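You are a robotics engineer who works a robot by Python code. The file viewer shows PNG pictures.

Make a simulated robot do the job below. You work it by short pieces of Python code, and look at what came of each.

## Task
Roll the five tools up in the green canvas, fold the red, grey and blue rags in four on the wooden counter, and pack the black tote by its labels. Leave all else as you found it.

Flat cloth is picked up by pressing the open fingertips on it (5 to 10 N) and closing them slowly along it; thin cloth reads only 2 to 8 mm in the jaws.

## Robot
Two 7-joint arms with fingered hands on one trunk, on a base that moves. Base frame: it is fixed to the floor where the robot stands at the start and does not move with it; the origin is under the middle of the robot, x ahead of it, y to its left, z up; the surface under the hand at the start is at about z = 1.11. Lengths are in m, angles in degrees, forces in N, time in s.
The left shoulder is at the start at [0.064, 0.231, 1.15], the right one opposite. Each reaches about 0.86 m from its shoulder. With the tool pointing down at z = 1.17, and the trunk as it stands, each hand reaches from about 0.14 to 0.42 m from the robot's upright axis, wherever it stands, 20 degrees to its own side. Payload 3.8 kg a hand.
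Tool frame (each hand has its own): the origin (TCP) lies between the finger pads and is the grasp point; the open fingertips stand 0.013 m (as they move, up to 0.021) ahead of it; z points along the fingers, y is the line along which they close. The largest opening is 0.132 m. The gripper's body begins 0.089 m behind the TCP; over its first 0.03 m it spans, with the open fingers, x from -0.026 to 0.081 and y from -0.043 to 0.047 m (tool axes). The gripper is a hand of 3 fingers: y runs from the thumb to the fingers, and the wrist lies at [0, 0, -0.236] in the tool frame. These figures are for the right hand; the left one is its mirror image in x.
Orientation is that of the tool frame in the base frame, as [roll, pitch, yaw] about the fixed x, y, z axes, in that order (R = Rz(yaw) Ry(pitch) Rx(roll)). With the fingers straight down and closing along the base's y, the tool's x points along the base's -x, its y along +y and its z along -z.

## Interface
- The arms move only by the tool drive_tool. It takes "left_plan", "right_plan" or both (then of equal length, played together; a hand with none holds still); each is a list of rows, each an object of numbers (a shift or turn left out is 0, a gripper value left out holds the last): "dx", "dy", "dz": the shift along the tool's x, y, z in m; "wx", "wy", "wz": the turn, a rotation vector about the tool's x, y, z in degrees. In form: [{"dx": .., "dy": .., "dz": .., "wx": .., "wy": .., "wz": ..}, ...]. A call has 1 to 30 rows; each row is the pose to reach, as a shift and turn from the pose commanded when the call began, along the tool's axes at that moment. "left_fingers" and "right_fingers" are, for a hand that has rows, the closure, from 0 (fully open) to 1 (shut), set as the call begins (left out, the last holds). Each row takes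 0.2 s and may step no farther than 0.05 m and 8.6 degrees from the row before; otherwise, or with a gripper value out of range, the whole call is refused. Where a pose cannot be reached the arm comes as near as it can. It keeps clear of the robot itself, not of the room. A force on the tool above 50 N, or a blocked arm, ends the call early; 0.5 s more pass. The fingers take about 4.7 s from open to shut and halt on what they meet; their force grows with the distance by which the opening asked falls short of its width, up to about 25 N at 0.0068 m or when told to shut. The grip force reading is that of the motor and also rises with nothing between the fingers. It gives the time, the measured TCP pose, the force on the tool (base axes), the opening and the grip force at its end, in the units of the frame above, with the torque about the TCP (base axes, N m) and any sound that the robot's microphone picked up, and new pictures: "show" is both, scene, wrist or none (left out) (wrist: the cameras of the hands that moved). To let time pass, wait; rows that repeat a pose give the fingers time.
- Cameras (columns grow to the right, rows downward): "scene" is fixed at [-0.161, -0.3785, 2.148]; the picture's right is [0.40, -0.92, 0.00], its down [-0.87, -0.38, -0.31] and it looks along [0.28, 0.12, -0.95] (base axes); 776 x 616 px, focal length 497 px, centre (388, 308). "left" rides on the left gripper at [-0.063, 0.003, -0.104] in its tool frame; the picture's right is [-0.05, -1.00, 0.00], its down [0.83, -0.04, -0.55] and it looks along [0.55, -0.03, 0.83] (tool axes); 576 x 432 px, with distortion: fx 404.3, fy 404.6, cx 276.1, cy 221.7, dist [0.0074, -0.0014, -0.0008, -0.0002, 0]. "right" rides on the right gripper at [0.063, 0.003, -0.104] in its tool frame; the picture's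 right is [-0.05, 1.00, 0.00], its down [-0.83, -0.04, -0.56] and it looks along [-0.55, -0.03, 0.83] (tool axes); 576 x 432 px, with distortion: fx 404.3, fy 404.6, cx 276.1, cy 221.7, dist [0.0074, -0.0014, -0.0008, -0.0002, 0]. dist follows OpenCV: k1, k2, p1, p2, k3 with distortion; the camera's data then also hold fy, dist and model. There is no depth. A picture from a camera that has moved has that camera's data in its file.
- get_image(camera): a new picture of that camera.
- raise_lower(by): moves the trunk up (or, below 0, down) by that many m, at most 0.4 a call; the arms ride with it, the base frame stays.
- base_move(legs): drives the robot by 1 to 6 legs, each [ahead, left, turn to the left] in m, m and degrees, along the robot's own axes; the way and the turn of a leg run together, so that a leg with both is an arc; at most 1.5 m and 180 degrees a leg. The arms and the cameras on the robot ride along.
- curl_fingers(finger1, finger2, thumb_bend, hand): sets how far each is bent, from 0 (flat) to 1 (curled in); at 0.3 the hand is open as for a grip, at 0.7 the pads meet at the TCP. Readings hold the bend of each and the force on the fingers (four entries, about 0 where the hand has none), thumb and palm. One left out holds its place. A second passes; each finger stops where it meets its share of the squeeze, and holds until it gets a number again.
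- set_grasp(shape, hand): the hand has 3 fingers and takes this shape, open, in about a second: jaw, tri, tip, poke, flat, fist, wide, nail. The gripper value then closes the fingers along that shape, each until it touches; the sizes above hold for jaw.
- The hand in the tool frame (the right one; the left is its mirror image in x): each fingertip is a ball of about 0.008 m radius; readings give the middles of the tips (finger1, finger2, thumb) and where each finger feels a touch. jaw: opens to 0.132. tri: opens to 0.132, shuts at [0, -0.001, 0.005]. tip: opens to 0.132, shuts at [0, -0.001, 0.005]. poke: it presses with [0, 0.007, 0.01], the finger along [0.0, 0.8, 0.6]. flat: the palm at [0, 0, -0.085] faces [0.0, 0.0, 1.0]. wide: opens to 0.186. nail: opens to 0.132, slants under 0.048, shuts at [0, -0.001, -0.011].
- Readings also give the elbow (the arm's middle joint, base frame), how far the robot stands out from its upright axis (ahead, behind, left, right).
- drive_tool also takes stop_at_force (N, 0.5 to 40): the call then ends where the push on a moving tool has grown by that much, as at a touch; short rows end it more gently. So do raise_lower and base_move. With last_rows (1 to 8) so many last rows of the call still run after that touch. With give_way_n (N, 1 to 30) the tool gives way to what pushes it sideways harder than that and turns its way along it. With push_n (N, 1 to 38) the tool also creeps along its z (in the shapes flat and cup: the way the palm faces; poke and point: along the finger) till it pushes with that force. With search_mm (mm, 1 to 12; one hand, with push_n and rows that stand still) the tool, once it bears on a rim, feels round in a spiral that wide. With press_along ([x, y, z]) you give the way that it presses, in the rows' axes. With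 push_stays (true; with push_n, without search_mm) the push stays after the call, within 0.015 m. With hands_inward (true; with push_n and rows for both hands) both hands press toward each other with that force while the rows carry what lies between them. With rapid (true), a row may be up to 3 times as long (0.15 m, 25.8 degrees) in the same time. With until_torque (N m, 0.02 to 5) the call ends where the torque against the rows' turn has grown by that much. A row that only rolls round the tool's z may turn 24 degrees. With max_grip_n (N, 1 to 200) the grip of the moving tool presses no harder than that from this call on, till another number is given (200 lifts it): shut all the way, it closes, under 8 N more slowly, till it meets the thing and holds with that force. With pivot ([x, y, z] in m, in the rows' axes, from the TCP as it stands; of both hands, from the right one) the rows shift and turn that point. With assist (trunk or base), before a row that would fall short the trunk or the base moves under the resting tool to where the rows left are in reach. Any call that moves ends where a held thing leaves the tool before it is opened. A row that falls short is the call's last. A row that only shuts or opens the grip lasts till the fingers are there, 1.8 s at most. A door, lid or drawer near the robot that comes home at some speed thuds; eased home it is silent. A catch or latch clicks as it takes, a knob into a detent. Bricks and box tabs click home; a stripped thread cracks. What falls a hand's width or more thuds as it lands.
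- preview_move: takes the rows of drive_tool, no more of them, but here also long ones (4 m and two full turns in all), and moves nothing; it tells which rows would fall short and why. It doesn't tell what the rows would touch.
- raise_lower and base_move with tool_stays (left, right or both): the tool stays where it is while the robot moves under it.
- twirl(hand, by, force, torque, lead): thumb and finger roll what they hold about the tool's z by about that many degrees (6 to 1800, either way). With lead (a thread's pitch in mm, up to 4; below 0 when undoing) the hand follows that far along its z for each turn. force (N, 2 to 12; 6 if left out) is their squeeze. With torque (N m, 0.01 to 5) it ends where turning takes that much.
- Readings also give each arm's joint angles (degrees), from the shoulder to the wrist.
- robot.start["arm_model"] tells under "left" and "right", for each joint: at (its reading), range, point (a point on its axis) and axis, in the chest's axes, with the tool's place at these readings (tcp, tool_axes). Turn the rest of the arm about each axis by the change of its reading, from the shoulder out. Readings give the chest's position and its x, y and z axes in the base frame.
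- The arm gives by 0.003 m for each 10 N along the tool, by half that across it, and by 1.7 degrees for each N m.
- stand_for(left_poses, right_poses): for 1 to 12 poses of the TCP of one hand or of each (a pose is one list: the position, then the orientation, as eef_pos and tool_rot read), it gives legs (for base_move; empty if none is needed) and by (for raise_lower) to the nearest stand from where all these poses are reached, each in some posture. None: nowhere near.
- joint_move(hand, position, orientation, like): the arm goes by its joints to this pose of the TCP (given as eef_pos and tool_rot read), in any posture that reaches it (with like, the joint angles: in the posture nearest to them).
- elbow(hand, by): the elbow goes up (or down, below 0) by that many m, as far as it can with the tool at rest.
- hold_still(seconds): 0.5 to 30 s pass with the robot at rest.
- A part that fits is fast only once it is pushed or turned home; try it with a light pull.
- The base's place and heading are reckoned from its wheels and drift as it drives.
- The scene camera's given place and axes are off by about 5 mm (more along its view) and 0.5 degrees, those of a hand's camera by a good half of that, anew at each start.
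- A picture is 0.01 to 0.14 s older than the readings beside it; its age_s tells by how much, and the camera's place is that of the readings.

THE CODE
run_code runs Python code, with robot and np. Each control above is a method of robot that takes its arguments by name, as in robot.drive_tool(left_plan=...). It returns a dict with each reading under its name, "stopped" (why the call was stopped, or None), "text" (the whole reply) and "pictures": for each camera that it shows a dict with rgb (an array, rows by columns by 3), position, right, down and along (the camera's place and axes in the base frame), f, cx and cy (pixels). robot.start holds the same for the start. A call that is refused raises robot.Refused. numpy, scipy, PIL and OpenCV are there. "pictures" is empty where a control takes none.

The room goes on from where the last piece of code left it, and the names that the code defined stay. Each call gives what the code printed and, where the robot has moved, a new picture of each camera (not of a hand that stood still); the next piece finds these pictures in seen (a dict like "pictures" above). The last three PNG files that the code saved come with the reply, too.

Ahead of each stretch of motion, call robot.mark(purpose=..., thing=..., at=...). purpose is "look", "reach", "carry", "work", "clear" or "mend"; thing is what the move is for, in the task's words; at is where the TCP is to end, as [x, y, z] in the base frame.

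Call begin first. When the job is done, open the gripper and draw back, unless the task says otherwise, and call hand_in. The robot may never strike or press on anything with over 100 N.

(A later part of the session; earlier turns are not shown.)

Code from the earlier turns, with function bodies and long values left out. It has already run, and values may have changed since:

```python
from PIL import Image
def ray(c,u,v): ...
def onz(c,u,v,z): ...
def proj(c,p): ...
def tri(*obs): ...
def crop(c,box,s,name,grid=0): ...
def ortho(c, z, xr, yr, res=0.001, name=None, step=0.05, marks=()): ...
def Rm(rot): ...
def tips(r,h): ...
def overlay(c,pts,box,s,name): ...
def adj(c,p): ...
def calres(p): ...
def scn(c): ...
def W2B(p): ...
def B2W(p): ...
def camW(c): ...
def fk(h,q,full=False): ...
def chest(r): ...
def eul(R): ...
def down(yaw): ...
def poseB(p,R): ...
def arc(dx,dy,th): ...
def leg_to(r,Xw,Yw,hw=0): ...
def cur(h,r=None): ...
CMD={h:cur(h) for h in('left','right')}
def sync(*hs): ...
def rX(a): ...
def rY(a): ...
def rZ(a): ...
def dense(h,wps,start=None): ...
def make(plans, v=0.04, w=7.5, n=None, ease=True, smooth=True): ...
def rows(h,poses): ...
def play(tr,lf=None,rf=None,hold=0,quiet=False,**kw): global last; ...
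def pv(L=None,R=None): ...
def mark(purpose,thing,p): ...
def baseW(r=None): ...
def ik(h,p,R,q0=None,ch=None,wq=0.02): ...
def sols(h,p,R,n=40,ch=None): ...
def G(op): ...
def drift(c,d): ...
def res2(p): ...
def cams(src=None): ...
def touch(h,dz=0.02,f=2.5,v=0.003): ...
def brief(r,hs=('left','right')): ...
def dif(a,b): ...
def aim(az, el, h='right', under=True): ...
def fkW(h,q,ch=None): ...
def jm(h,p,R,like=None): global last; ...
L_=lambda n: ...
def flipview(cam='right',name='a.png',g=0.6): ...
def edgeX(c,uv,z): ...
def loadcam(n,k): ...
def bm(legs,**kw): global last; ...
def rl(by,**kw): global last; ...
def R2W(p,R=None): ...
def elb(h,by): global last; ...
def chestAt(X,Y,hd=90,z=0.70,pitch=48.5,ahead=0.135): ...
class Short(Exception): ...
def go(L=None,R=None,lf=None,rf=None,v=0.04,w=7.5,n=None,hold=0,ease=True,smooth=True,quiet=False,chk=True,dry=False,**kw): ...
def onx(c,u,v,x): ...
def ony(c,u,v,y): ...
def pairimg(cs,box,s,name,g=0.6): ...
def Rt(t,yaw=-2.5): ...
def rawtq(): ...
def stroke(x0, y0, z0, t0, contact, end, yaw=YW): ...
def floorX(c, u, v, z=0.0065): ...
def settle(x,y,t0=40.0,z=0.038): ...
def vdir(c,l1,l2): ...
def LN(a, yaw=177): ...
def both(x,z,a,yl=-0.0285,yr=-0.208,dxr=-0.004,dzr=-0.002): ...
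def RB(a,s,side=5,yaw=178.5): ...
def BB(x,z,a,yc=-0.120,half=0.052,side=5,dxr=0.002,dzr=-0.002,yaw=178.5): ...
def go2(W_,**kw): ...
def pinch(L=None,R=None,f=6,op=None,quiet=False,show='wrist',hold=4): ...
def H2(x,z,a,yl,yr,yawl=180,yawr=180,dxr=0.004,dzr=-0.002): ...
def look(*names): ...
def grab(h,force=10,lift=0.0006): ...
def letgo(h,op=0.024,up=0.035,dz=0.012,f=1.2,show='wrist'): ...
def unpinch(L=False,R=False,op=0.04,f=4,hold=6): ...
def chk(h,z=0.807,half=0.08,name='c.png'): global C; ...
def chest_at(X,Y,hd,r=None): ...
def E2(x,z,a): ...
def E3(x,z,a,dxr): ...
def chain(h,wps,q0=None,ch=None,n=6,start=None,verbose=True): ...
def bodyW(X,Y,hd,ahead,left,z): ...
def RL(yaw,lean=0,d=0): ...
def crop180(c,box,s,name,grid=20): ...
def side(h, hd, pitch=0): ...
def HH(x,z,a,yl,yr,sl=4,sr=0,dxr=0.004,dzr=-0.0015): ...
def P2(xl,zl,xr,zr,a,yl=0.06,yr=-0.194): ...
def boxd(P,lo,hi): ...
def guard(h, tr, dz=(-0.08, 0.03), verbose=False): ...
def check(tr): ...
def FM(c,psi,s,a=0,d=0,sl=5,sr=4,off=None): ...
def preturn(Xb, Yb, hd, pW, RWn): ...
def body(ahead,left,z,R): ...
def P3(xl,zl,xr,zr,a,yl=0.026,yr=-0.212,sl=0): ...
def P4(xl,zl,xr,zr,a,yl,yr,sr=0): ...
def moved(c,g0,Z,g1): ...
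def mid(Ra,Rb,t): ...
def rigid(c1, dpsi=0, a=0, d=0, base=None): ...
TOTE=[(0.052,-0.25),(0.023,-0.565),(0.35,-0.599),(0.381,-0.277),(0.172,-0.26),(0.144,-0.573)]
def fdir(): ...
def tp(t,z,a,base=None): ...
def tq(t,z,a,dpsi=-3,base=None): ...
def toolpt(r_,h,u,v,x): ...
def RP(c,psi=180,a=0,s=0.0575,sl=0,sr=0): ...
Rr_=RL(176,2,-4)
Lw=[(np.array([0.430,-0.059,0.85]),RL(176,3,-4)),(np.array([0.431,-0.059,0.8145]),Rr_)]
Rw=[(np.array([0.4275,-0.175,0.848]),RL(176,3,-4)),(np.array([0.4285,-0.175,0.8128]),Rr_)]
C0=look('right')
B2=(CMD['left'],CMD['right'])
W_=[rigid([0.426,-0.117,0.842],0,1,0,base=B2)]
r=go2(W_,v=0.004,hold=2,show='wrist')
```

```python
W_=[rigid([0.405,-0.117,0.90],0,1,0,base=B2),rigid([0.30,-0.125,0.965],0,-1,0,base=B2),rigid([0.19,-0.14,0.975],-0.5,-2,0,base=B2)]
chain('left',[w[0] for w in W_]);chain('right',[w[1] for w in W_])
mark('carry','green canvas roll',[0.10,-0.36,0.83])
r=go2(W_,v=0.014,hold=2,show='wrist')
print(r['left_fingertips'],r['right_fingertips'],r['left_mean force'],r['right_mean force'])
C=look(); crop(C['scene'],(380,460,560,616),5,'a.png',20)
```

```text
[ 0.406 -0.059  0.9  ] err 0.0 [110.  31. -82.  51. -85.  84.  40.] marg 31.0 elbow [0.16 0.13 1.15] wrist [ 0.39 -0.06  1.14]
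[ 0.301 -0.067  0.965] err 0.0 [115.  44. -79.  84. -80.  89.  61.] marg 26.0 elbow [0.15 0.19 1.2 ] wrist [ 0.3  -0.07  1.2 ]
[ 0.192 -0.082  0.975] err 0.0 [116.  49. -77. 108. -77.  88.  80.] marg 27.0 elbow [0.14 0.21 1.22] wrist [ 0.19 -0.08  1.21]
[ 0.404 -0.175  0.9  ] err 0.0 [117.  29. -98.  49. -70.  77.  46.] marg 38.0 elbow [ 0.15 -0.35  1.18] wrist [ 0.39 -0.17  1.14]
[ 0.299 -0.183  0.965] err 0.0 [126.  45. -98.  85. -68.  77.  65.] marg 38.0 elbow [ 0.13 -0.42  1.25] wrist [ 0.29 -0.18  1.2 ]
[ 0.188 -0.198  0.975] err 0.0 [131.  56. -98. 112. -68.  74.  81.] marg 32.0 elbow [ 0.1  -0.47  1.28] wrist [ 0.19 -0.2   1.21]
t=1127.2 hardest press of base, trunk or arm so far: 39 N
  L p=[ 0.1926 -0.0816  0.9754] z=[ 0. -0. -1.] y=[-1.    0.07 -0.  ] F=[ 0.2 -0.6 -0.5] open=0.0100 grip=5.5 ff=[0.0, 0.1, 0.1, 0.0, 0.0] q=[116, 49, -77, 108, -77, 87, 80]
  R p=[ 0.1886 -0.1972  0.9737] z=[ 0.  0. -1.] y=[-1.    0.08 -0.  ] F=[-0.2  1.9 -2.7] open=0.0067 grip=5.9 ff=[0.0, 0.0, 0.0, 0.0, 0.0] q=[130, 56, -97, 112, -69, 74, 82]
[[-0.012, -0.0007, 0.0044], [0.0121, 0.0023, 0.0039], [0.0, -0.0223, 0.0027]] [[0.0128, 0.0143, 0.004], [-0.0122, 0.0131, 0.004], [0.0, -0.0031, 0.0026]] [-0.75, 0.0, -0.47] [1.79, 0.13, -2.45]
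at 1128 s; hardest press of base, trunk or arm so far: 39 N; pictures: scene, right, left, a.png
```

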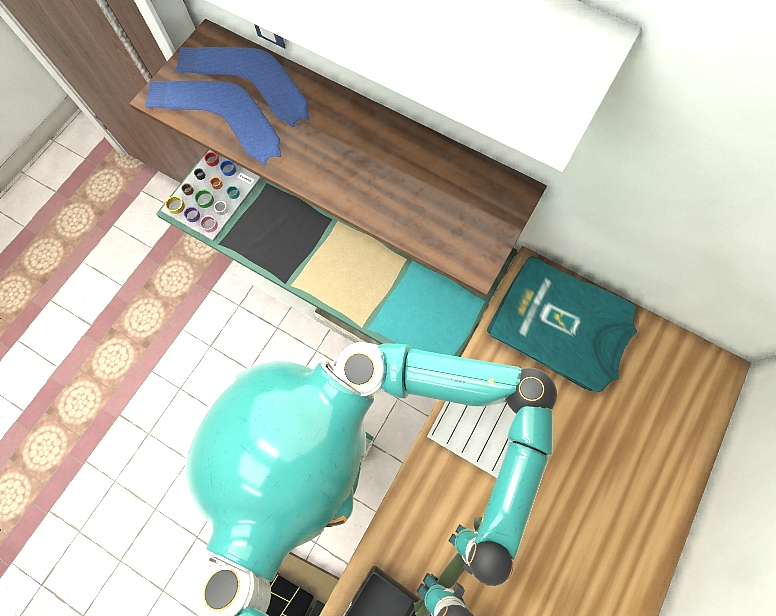

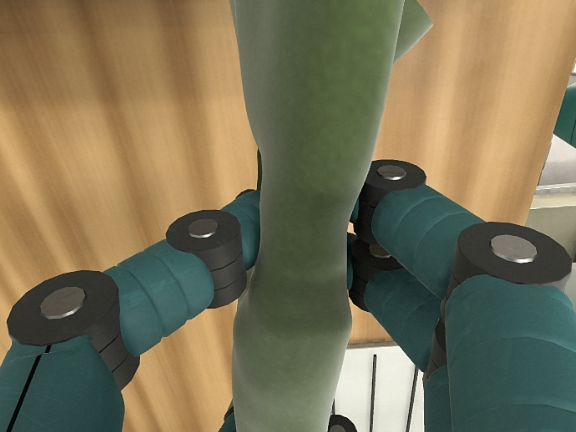

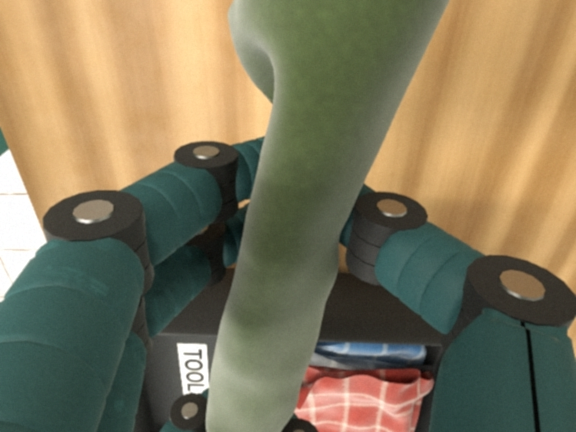

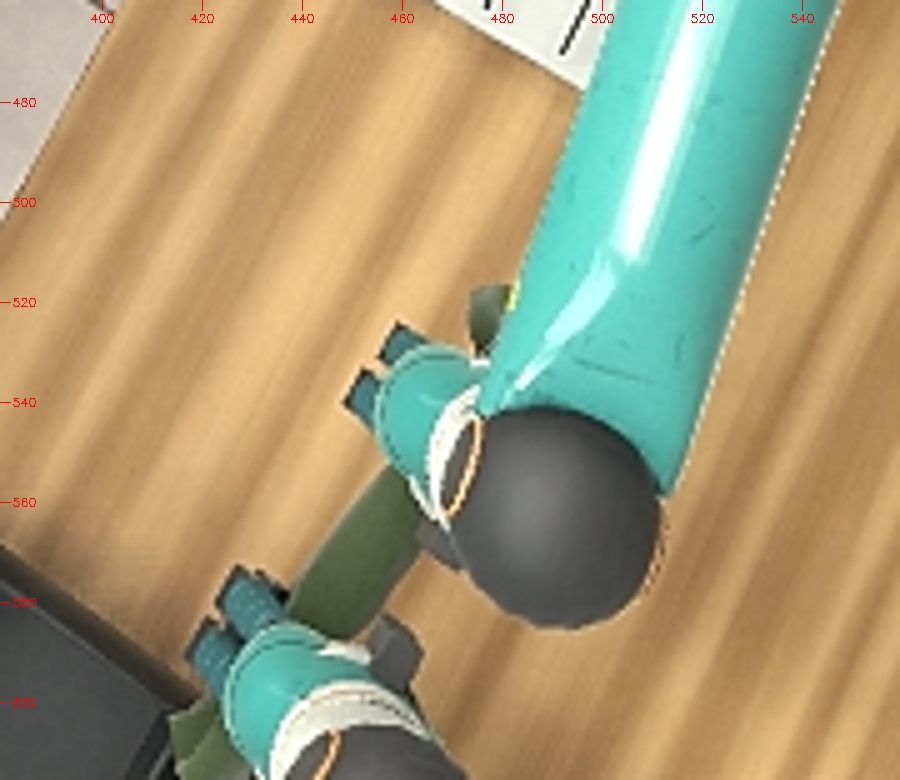

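```python
B3=(CMD['left'],CMD['right'])
W_=[rigid([0.13,-0.27,0.978],0.5,0,0,base=B3),rigid([0.092,-0.417,0.96],1,0,0,base=B3)]
chain('left',[w[0] for w in W_]);chain('right',[w[1] for w in W_])
r=go2(W_,v=0.014,hold=2,show='wrist')
print(r['left_fingertips'],r['right_fingertips'],r['left_mean force'],r['right_mean force'])
C=look('left','right')
ortho(C['left'],0.878,(-0.02,0.24),(-0.62,-0.22),0.0005,'a.png',step=0.02,marks=TOTE)
ortho(C['right'],0.878,(-0.02,0.24),(-0.62,-0.22),0.0005,'b.png',step=0.02,marks=TOTE)
```

```text
[ 0.131 -0.212  0.978] err 0.0 [123.  28. -77.  99. -76.  86.  95.] marg 29.0 elbow [0.15 0.09 1.23] wrist [ 0.13 -0.21  1.21]
[ 0.093 -0.359  0.96 ] err 0.0 [129.   0. -77.  70. -76.  86.  93.] marg 23.0 elbow [ 0.1  -0.06  1.21] wrist [ 0.09 -0.36  1.2 ]
[ 0.129 -0.328  0.978] err 0.0 [ 131.   83. -100.  132.  -71.   77.   74.] marg 12.0 elbow [ 0.   -0.59  1.27] wrist [ 0.13 -0.33  1.21]
[ 0.091 -0.475  0.96 ] err 0.0 [ 127.  112. -104.  135.  -77.   82.   48.] marg 9.0 elbow [-0.14 -0.66  1.23] wrist [ 0.09 -0.47  1.2 ]
t=1133.0 hardest press of base, trunk or arm so far: 39 N
  L p=[ 0.0931 -0.3585  0.96  ] z=[ 0. -0. -1.] y=[-1.    0.07 -0.  ] F=[ 0.4  0.3 -0.3] open=0.0100 grip=6.1 ff=[0.1, 0.1, 0.0, 0.1, 0.0] q=[129, 0, -77, 70, -76, 86, 93]
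  R p=[ 0.0916 -0.4744  0.9582] z=[-0. -0. -1.] y=[-1.    0.06  0.  ] F=[-0.6  0.8 -2.9] open=0.0067 grip=6.0 ff=[0.1, 0.0, 0.0, 0.1, 0.0] q=[123, 112, -100, 135, -77, 82, 49]
[[-0.012, -0.0007, 0.0044], [0.0121, 0.0023, 0.0039], [0.0, -0.0223, 0.0027]] [[0.0128, 0.0143, 0.004], [-0.0122, 0.0131, 0.004], [0.0, -0.0031, 0.0026]] [0.18, -0.47, -0.39] [1.0, 0.61, -2.73]
at 1133 s; hardest press of base, trunk or arm so far: 39 N; pictures: scene, right, left, a.png, b.png
```

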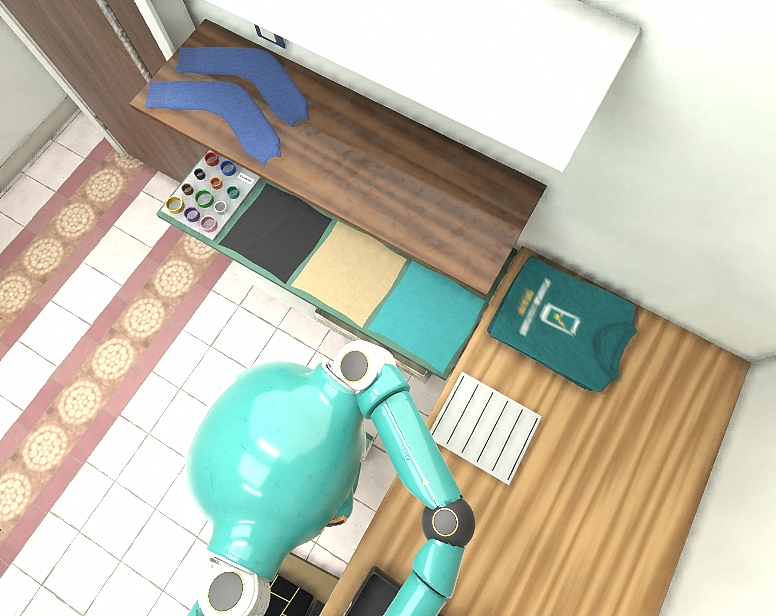

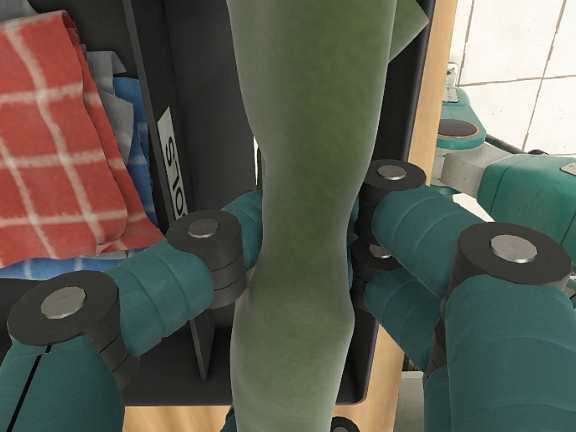

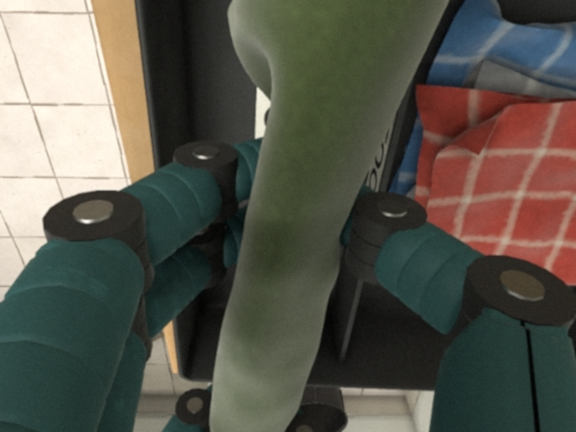

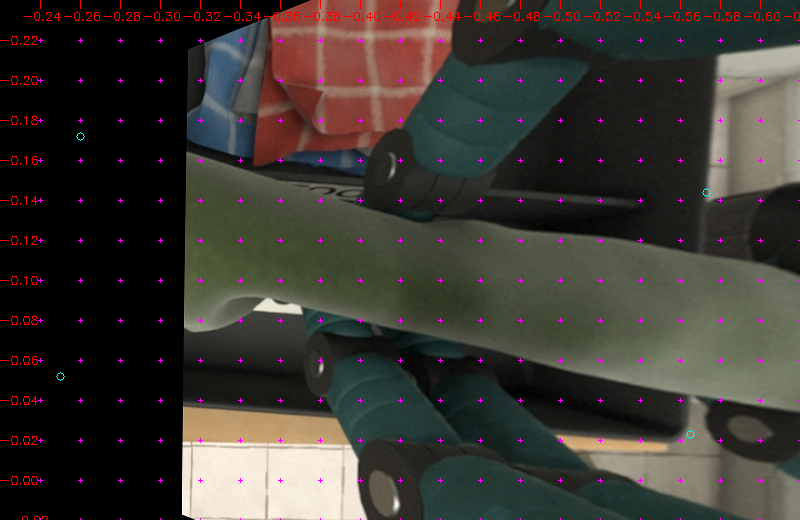

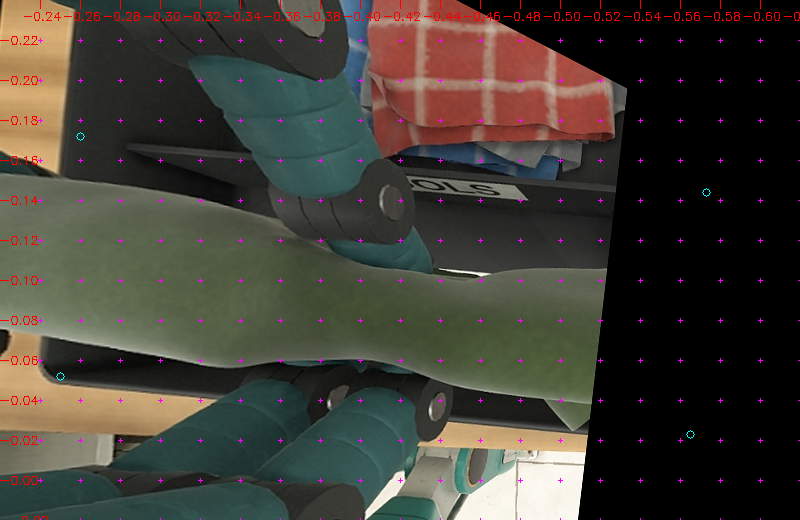

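```python
B4=(CMD['left'],CMD['right'])
W_=[rigid([0.086,-0.411,0.915],0,0,0,base=B4),rigid([0.085,-0.410,0.878],0,0,0,base=B4)]
r=go2(W_,v=0.012,quiet=True,show='wrist')
Cd=cams(r['pictures']); Image.fromarray(np.hstack([Cd['left']['rgb'],Cd['right']['rgb']])).save('a.png'); print(r['left_wrist_force'],r['right_wrist_force'])
W_=[rigid([0.104,-0.410,0.851],-0.5,0,0,base=B4),rigid([0.100,-0.410,0.836],-1,0,0,base=B4),rigid([0.098,-0.410,0.822],-1,0,0,base=B4)]
r=go2(W_,v=0.005,stop_at_force=3,show='wrist')
print(r['left_finger forces'],r['right_finger forces'])
```

```text
[0.1, -0.5, -0.1] [0.8, 0.4, -2.6]
t=1138.9 STOPPED: stopped in row 14 (right hand): the force on the tool changed by as much as was asked; the commanded pose now  hardest press of base, trunk or arm so far: 39 N
  L p=[ 0.101  -0.3512  0.8298] z=[ 0. -0. -1.] y=[-1.    0.07 -0.  ] F=[ 0.2 -0.2 -0.3] open=0.0100 grip=6.7 ff=[0.0, 0.0, 0.0, 0.0, 0.0] q=[117, -3, -88, 70, -85, 76, 93]
  R p=[ 0.0972 -0.4665  0.8287] z=[-0.  0. -1.] y=[-1.    0.07  0.  ] F=[-0.5  1.1 -1. ] open=0.0055 grip=5.8 ff=[0.1, 0.1, 0.1, 0.0, 0.0] q=[104, 102, -107, 134, -96, 61, 57]
[0.0, 0.0, 0.0, 0.0, 0.0, 0.0] [0.1, 0.1, 0.1, 0.0, 0.0, 0.0]
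at 1139 s; hardest press of base, trunk or arm so far: 39 N; pictures: scene, right, left, a.png
```

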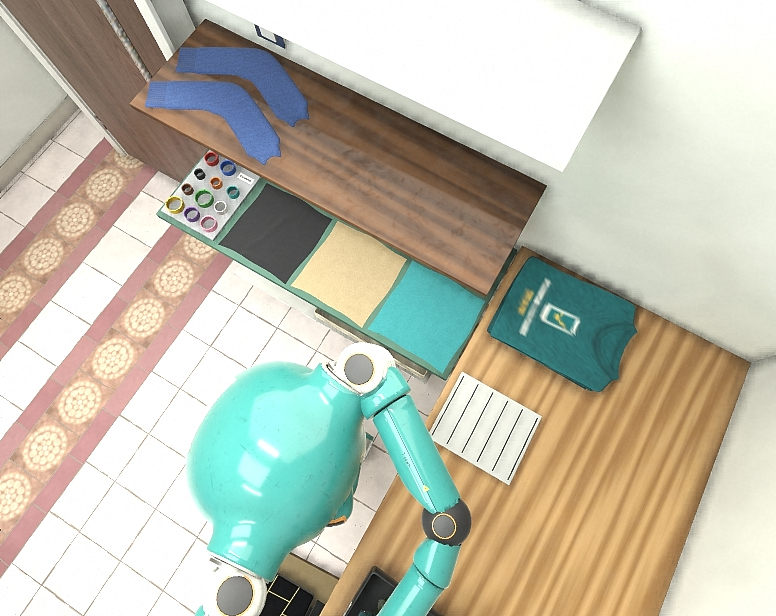

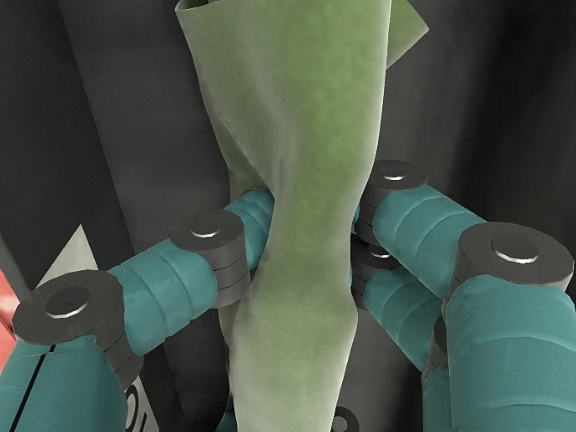

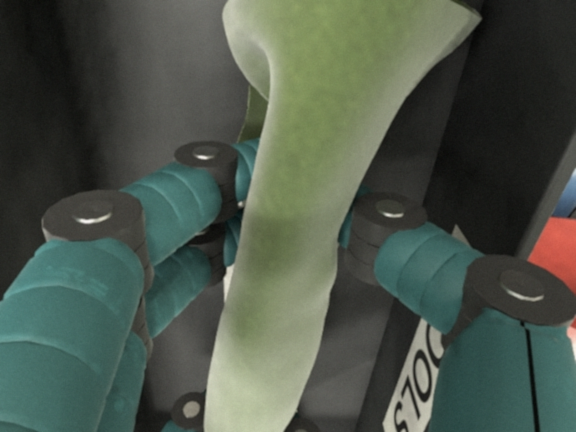

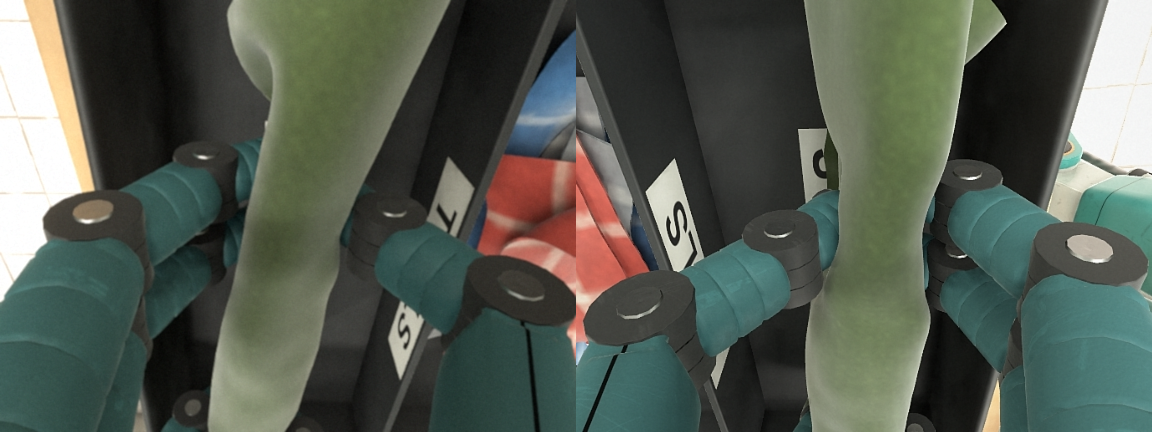

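```python
r=go(L=[(CMD['left'][0]+[-0.001,0,-0.007],CMD['left'][1])],R=[(CMD['right'][0]+[-0.001,0,-0.0015],CMD['right'][1])],v=0.002,ease=False,stop_at_force=2.5,quiet=False)
mark('clear','green canvas roll',[0.10,-0.35,0.97])
r=go(L=[None],R=[None],lf=G(0.06),rf=G(0.058),n=1,hold=8,show='wrist')
print(r['left_finger forces'],r['right_finger forces'])
```

```text
t=1140.1 STOPPED: stopped in row 3 (left hand): the force on the tool changed by as much as was asked; the commanded pose now li hardest press of base, trunk or arm so far: 39 N
  L p=[ 0.1012 -0.3517  0.8282] z=[ 0. -0. -1.] y=[-1.    0.07 -0.  ] F=[0.3 0.1 1.1] open=0.0100 grip=6.5 ff=[0.2, 0.0, 0.0, 0.0, 0.0] q=[117, -3, -88, 70, -85, 76, 93]
  R p=[ 0.0962 -0.4669  0.8289] z=[-0.  0. -1.] y=[-1.    0.07  0.  ] F=[-0.2  1.5 -0.8] open=0.0050 grip=6.1 ff=[0.0, 0.0, 0.0, 0.1, 0.1] q=[104, 102, -107, 134, -96, 61, 57]
t=1147.3 hardest press of base, trunk or arm so far: 39 N
  L p=[ 0.1033 -0.3518  0.8281] z=[ 0.04 -0.01 -1.  ] y=[-1.    0.07 -0.04] F=[ 3.  -0.8 -0.8] open=0.0465 grip=0.0 ff=[41.5, 39.2, 0.0, 0.1, 74.9] q=[118, -3, -88, 71, -86, 75, 95]
  R p=[ 0.0956 -0.4667  0.8289] z=[ 0.02 -0.   -1.  ] y=[-1.    0.07 -0.02] F=[-5.5  2.4  1. ] open=0.0483 grip=0.1 ff=[31.2, 34.8, 0.1, 0.1, 66.8] q=[104, 102, -108, 135, -98, 60, 58]
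[41.5, 39.2, 0.0, 0.1, 74.9, 0.0] [31.2, 34.8, 0.1, 0.1, 66.8, 0.1]
at 1148 s; hardest press of base, trunk or arm so far: 39 N; pictures: scene, right, left
```

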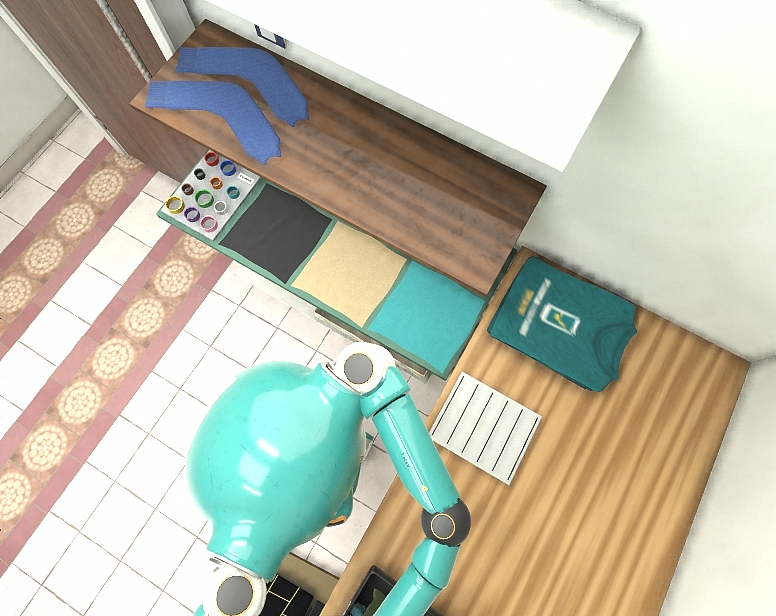

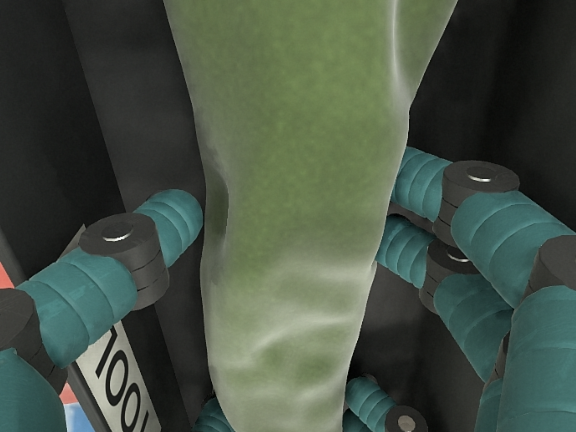

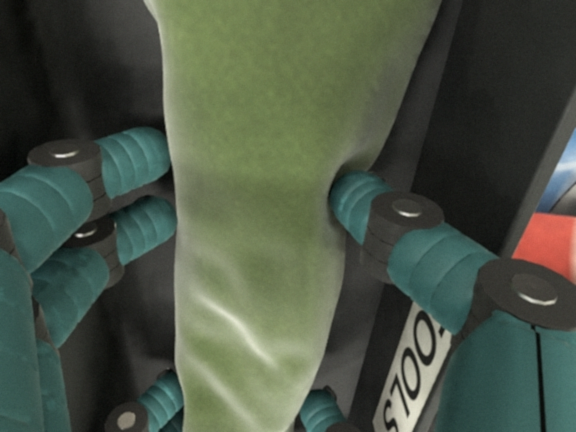

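```python
mark('mend','black tote',[0.10,-0.35,0.828])
r=go(L=[None],R=[None],lf=G(0.036),rf=G(0.037),n=1,hold=4,show='wrist')
print(r['left_finger forces'],r['right_finger forces'],r['left_fingertips'],r['right_fingertips'])
print(r['text'][-600:])
```

```text
t=1150.1 hardest press of base, trunk or arm so far: 39 N
  L p=[ 0.1011 -0.3515  0.8296] z=[ 0.   -0.01 -1.  ] y=[-1.    0.08 -0.  ] F=[ 1.2 -0.1  4.6] open=0.0307 grip=1.0 ff=[0.1, 0.0, 0.0, 0.0, 0.0] q=[117, -3, -88, 70, -85, 76, 93]
  R p=[ 0.097  -0.467   0.8282] z=[-0.  0. -1.] y=[-1.    0.08  0.  ] F=[-0.5  0.9 -1.9] open=0.0315 grip=0.9 ff=[0.0, 0.0, 0.0, 0.0, 0.0] q=[104, 102, -107, 134, -96, 61, 58]
[0.1, 0.0, 0.0, 0.0, 0.0, 0.0] [0.0, 0.0, 0.0, 0.0, 0.0, 0.1] [[-0.0119, 0.0282, 0.0049], [0.0119, 0.0291, 0.0057], [0.0007, -0.0182, 0.004]] [[0.0125, 0.0284, 0.0044], [-0.0121, 0.0274, 0.0047], [-0.0003, -0.0175, 0.003]]
, 0.0274, 0.0047], [-0.0003, -0.0175, 0.003]]
right_joint angles: [104.2, 101.6, -107.4, 133.7, -96.2, 61.0, 57.7]
right_elbow: [-0.7921, -0.271, 1.2121]
left joints allow a turn about the tool's z of: [260.0, -80.0]
right joints allow a turn about the tool's z of: [110.0, -230.0]
trunk travel left (down, up): [-0.426, 0.056]
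robot x, y, heading: [-0.2377, -0.1778, -97.2]
stands out: [0.41, 0.28, 0.32, 0.62]
chest position: [-0.2413, -0.2052, 1.129]
chest axes: [[-0.1201, -0.9325, -0.3406], [0.9918, -0.1277, -0.0001], [-0.0434, -0.3378, 0.9402]]
hardest press of base, trunk or arm so far: 39 N
at 1150 s; hardest press of base, trunk or arm so far: 39 N; pictures: scene, right, left
```

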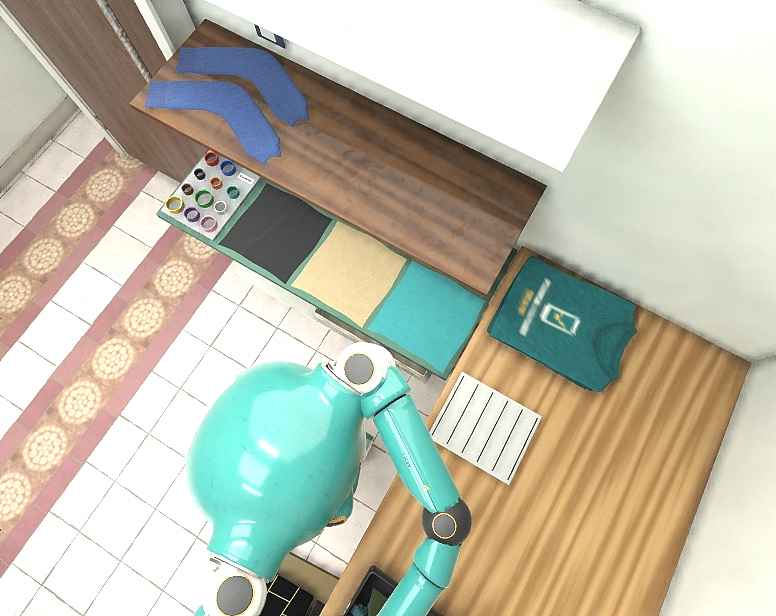

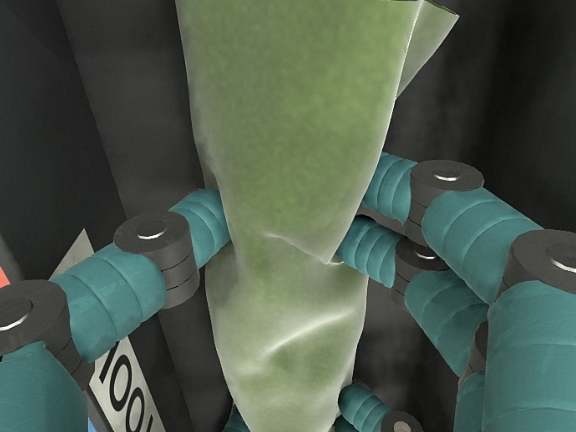

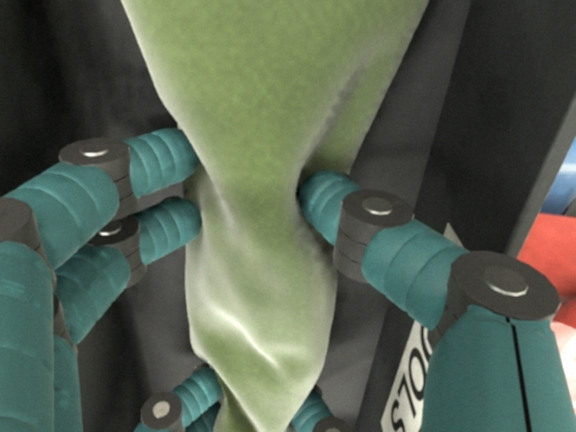

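```python
mark('clear','green canvas roll',[0.10,-0.35,0.97])
B5=(CMD['left'],CMD['right'])
def up_(z,x=0.098): return rigid([x,-0.4092,z],0,0,0,base=B5)
r=go2([up_(0.841)],v=0.004,ease=False,show='wrist')
print(r['left_finger forces'],r['right_finger forces'],r['left_fingertips'],r['right_fingertips'])
```

```text
t=1151.7 hardest press of base, trunk or arm so far: 39 N
  L p=[ 0.1    -0.3518  0.8404] z=[-0.   -0.01 -1.  ] y=[-1.    0.08  0.  ] F=[0.2 0.1 0.1] open=0.0285 grip=0.3 ff=[0.1, 0.1, 0.1, 0.0, 0.0] q=[118, -3, -87, 70, -84, 77, 93]
  R p=[ 0.0968 -0.4673  0.8404] z=[-0.  0. -1.] y=[-1.    0.08  0.  ] F=[-0.5  1.1 -1.7] open=0.0275 grip=0.8 ff=[0.0, 0.0, 0.1, 0.0, 0.0] q=[105, 103, -106, 134, -94, 63, 57]
[0.1, 0.1, 0.1, 0.0, 0.0, 0.0] [0.0, 0.0, 0.1, 0.0, 0.0, 0.0] [[-0.0122, 0.027, 0.0057], [0.0119, 0.0281, 0.0048], [0.0007, -0.0182, 0.004]] [[0.0123, 0.0269, 0.0049], [-0.0121, 0.0274, 0.0047], [0.0004, -0.0177, 0.0041]]
at 1152 s; hardest press of base, trunk or arm so far: 39 N; pictures: scene, right, left
```

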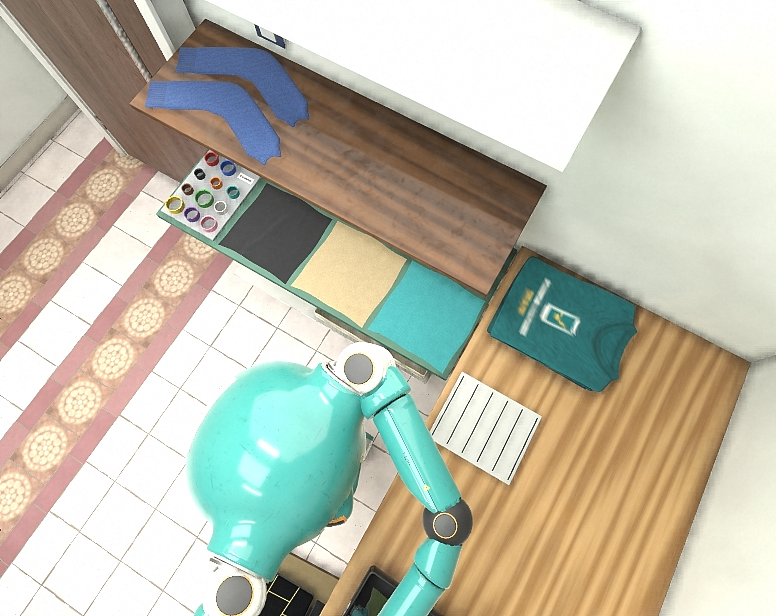

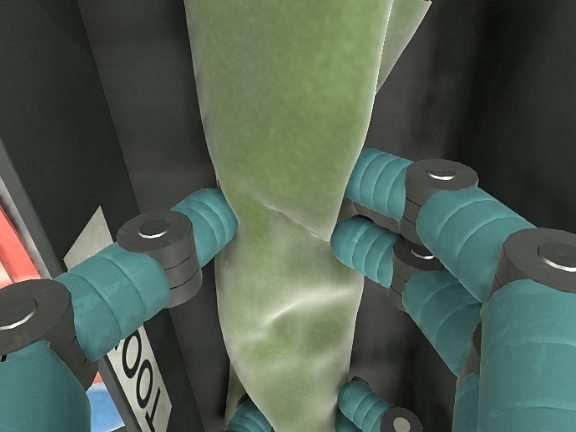

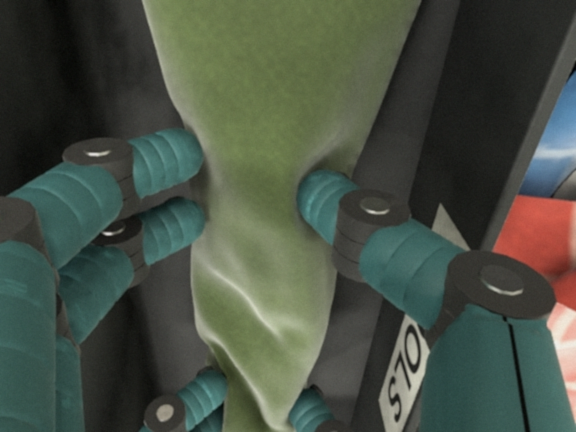

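```python
r=go2([up_(0.86)],v=0.006,ease=False,quiet=True)
print(r['left_wrist_force'],r['right_wrist_force'],r['left_opening'],r['right_opening'])
W_=[up_(0.90),rigid([0.115,-0.405,1.02],0,0,0,base=B5)]
r=go2(W_,lf=G(0.044),rf=G(0.044),v=0.016,hold=2,show='wrist')
print(r['left_finger forces'],r['right_finger forces'])
C=look()
ortho(C['left'],0.825,(0.0,0.30),(-0.62,-0.22),0.0005,'a.png',step=0.02)
ortho(C['right'],0.825,(0.0,0.30),(-0.62,-0.22),0.0005,'b.png',step=0.02)
```

```text
t=1152.6 STOPPED: stopped in row 4 (left hand): the held thing left the tool; the commanded pose is now the measured one hardest press of base, trunk or arm so far: 39 N
  L p=[ 0.1003 -0.3515  0.8545] z=[ 0.   -0.01 -1.  ] y=[-1.    0.08 -0.  ] F=[ 0.4 -0.1  0.3] open=0.0352 grip=0.1 ff=[0.0, 0.0, 0.1, 0.0, 0.1] q=[119, -2, -86, 71, -83, 78, 93]
  R p=[ 0.0958 -0.4666  0.8548] z=[ 0.  0. -1.] y=[-1.    0.08 -0.  ] F=[-0.4  1.3 -1.8] open=0.0293 grip=0.0 ff=[0.0, 0.0, 0.0, 0.1, 0.1] q=[107, 104, -105, 135, -92, 65, 56]
[-0.1, -0.4, 0.3] [1.3, 0.2, -1.8] 0.0352 0.0293
t=1155.7 hardest press of base, trunk or arm so far: 39 N
  L p=[ 0.1171 -0.3469  1.0196] z=[-0.   -0.01 -1.  ] y=[-1.    0.08  0.  ] F=[0.3 0.1 0.3] open=0.0437 grip=0.1 ff=[0.0, 0.0, 0.1, 0.0, 0.0] q=[132, 4, -74, 66, -73, 92, 88]
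  R p=[ 0.112  -0.4631  1.0209] z=[-0.    0.01 -1.  ] y=[-1.    0.09  0.  ] F=[-0.3  1.1 -2.2] open=0.0435 grip=0.1 ff=[0.1, 0.0, 0.0, 0.0, 0.1] q=[121, 108, -85, 128, -68, 91, 50]
[0.0, 0.0, 0.1, 0.0, 0.0, 0.1] [0.1, 0.0, 0.0, 0.0, 0.1, 0.1]
at 1156 s; hardest press of base, trunk or arm so far: 39 N; pictures: scene, right, left, a.png, b.png
```

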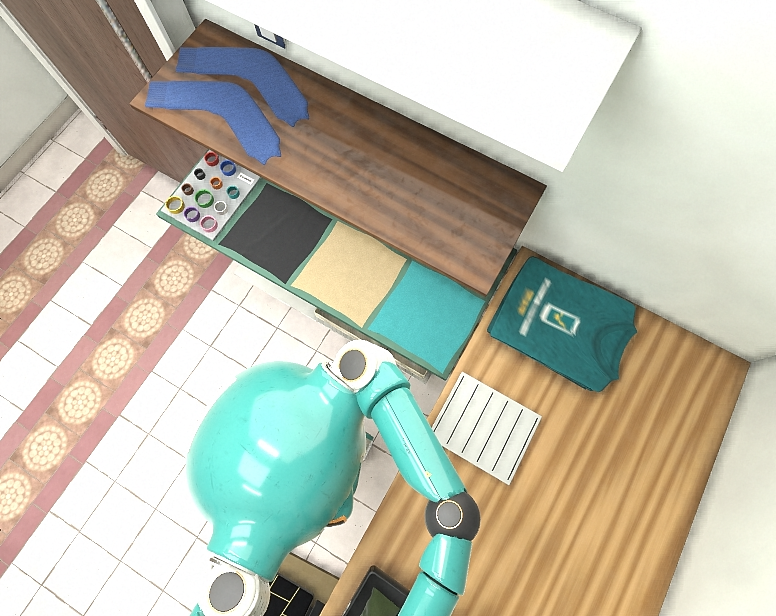

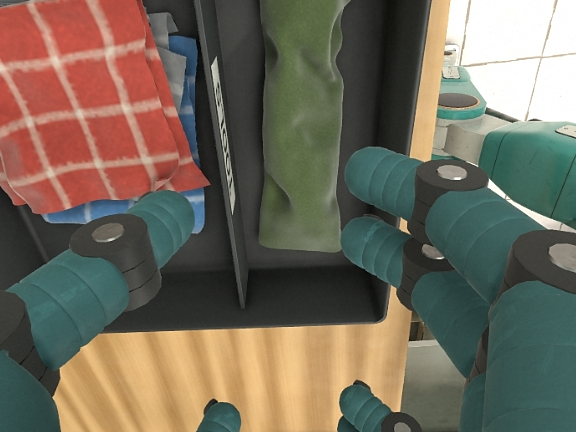

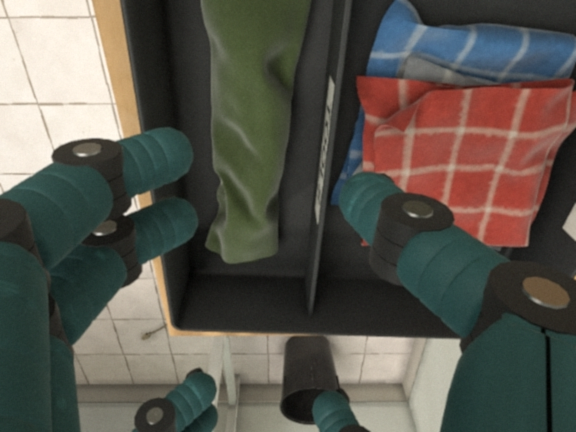

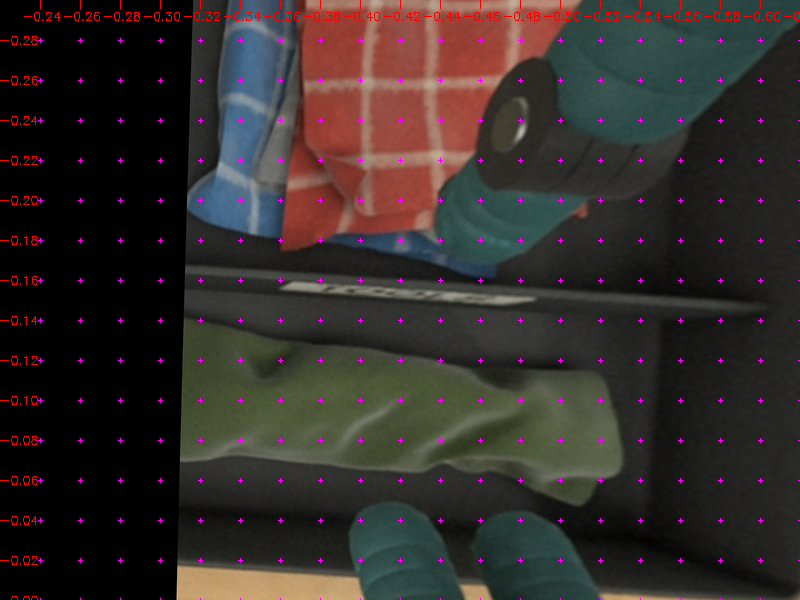

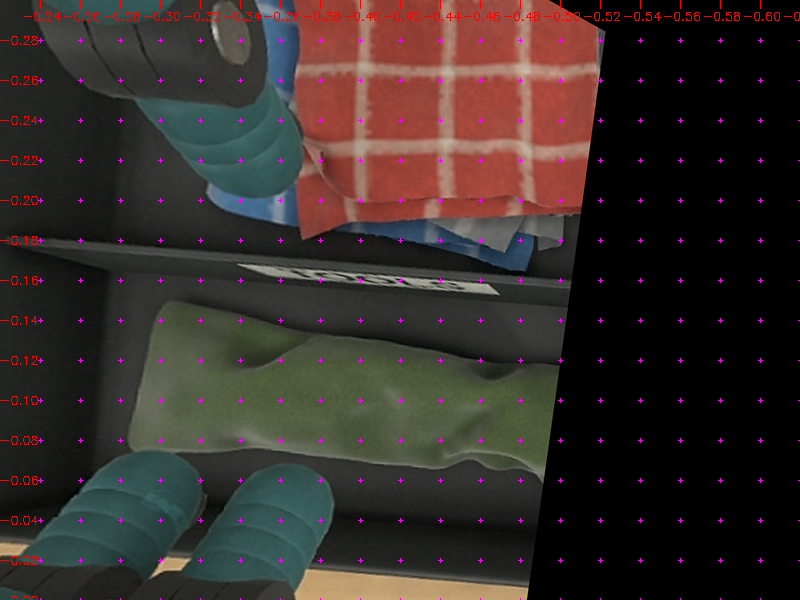

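```python
Lw=[(np.array([0.13,-0.10,1.11]),RL(178,12,0))]; Rw=[(np.array([0.12,-0.37,1.11]),RL(178,12,0))]
chain('left',Lw);chain('right',Rw)
mark('clear','black tote',[-0.07,-0.10,1.11])
r=go(L=Lw,R=Rw,lf=0.0,rf=0.0,v=0.03,hold=2,show='wrist',max_grip_n=200)
Cf=look('left','right')
Image.fromarray(np.hstack([Cf['left']['rgb'],Cf['right']['rgb']])).save('a.png')
r=bm([[-0.2,0,0]])
C=look()
Image.fromarray(np.hstack([robot.start['pictures']['scene']['rgb'],C['scene']['rgb']])).save('b.png')
print(r['left_opening'],r['right_opening'])
```

```text
[ 0.13 -0.1   1.11] err 0.0 [132.  49. -66. 116. -70.  97.  97.] marg 18.0 elbow [0.11 0.19 1.3 ] wrist [ 0.08 -0.1   1.34]
[ 0.12 -0.37  1.11] err 0.0 [134.  96. -76. 131. -63.  95.  68.] marg 13.0 elbow [-0.06 -0.63  1.27] wrist [ 0.07 -0.37  1.34]
t=1158.2 hardest press of base, trunk or arm so far: 39 N
  L p=[ 0.1296 -0.0992  1.1096] z=[ 0.2  -0.   -0.98] y=[-0.98  0.04 -0.2 ] F=[ 0.2 -0.1  0.1] open=0.1310 grip=0.0 ff=[0.0, 0.0, 0.0, 0.1, 0.0] q=[131, 49, -66, 116, -70, 98, 97]
  R p=[ 0.1203 -0.3708  1.1102] z=[ 0.2   0.   -0.98] y=[-0.98  0.04 -0.2 ] F=[-0.5  1.  -2. ] open=0.1305 grip=0.0 ff=[0.0, 0.0, 0.1, 0.0, 0.0] q=[136, 96, -79, 131, -63, 94, 68]
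t=1160.4 hardest press of base, trunk or arm so far: 39 N
  L p=[-0.0676 -0.0963  1.1089] z=[ 0.21 -0.   -0.98] y=[-0.98  0.04 -0.21] F=[ 0.3 -0.1  0.2] open=0.1310 grip=0.1 ff=[0.0, 0.0, 0.0, 0.0, 0.0] q=[131, 49, -66, 116, -70, 97, 97]
  R p=[-0.0773 -0.3679  1.1102] z=[ 0.2   0.   -0.98] y=[-0.98  0.04 -0.2 ] F=[-0.3  1.2 -2.1] open=0.1305 grip=0.1 ff=[0.0, 0.0, 0.0, 0.0, 0.0] q=[136, 96, -79, 131, -63, 94, 67]
base (array([-0.4339, -0.1149]), np.float64(-0.7307245928003709)) elbows [-0.09  0.2   1.3 ] [-0.26 -0.63  1.28] [0.45, 0.28, 0.38, 0.58]
0.131 0.1305
at 1160 s; hardest press of base, trunk or arm so far: 39 N; pictures: scene, right, left, a.png, b.png
```

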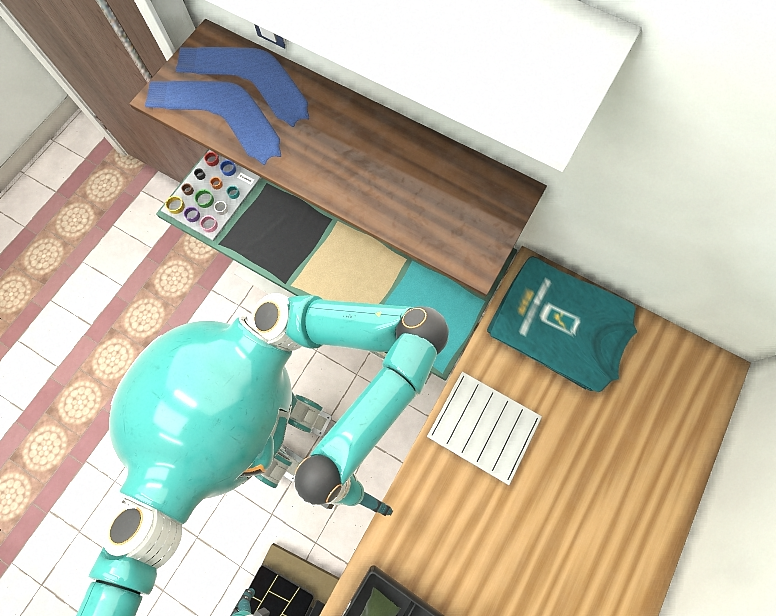

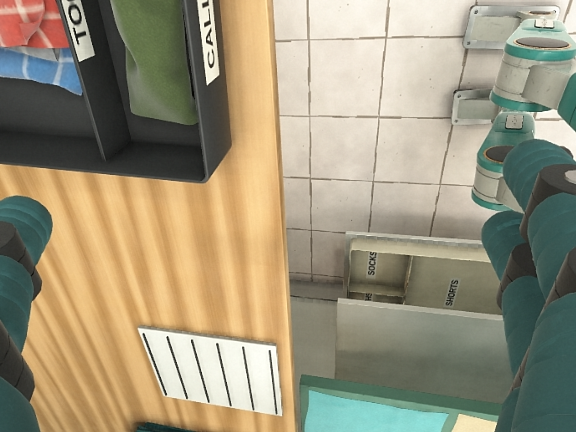

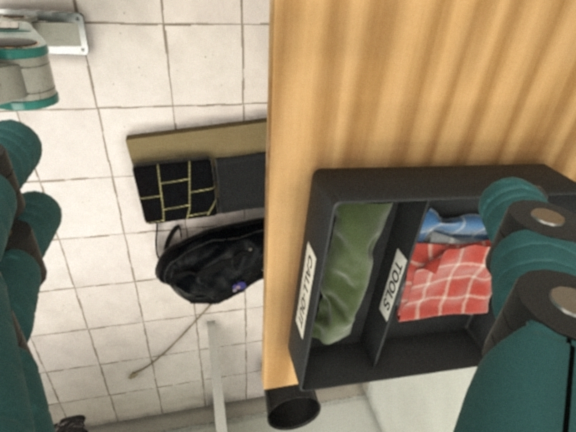

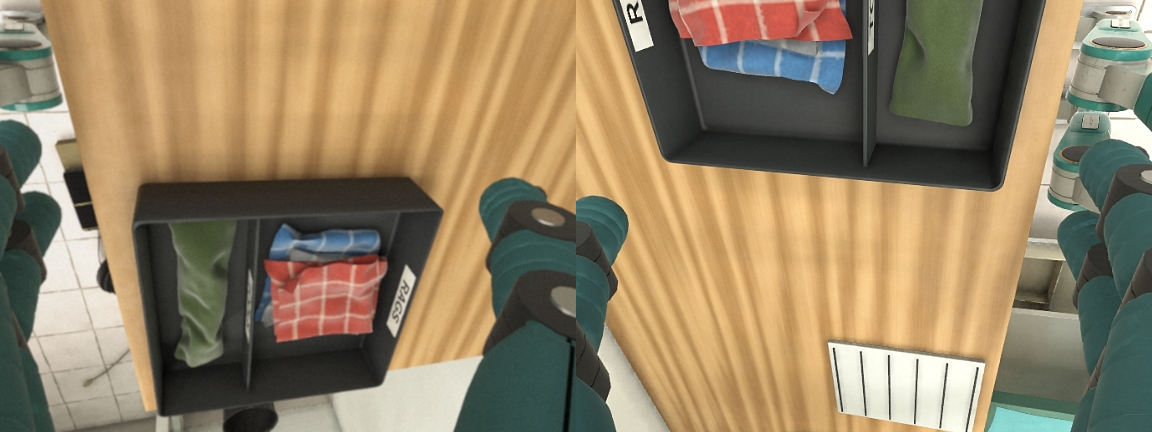

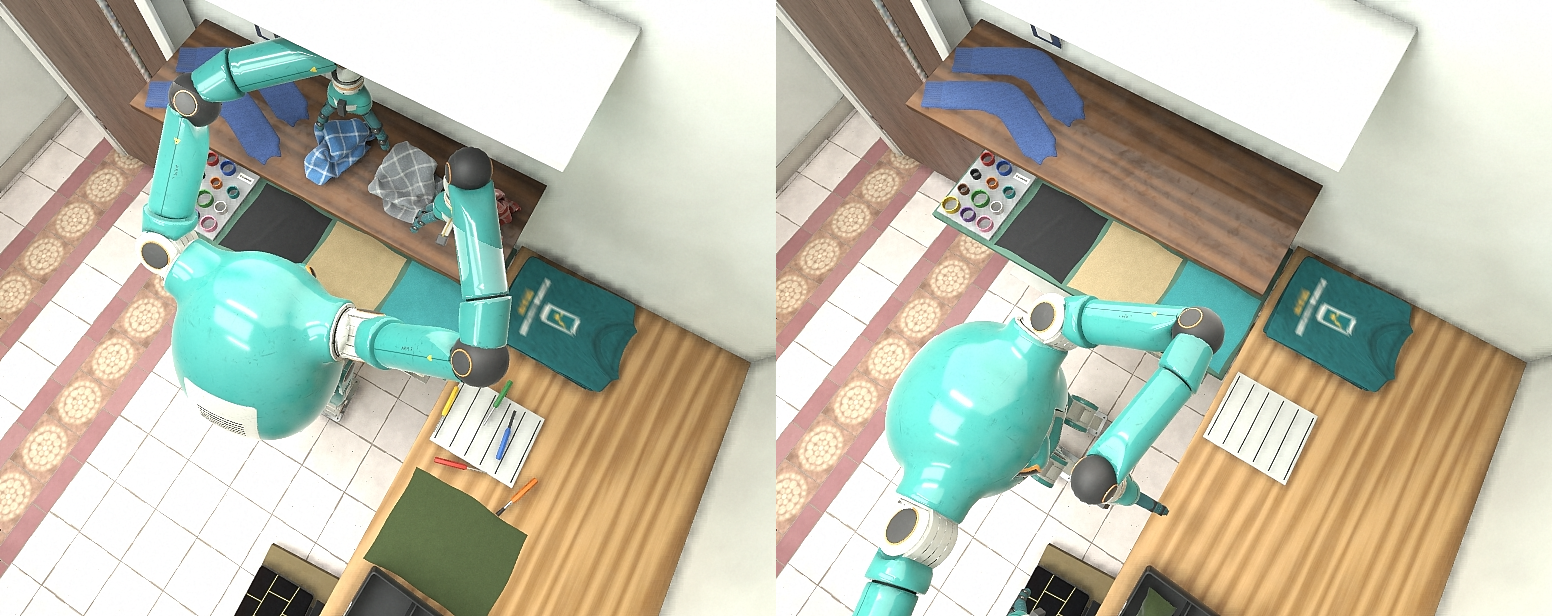

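```python
S0_=dict(C['scene']); S0_['rgb']=robot.start['pictures']['scene']['rgb']
a=ortho(S0_,0.878,(-0.02,0.25),(-0.38,-0.18),0.0005,'a.png',step=0.02); b=ortho(C['scene'],0.878,(-0.02,0.25),(-0.38,-0.18),0.0005,'b.png',step=0.02)
A=np.hstack([np.array(Image.open('a.png')),np.array(Image.open('b.png'))])
ortho(S0_,0.808,(-0.02,0.29),(0.05,0.33),0.0007,'a.png',step=0.04); ortho(C['scene'],0.808,(-0.02,0.29),(0.05,0.33),0.0007,'b.png',step=0.04)
B=np.hstack([np.array(Image.open('a.png')),np.array(Image.open('b.png'))])
Image.fromarray(A).save('a.png');Image.fromarray(B).save('b.png')
crop(Cf['left'],(120,170,450,425),3,'c.png')
```

```text
at 1160 s; hardest press of base, trunk or arm so far: 39 N; pictures: a.png, b.png, c.png
```

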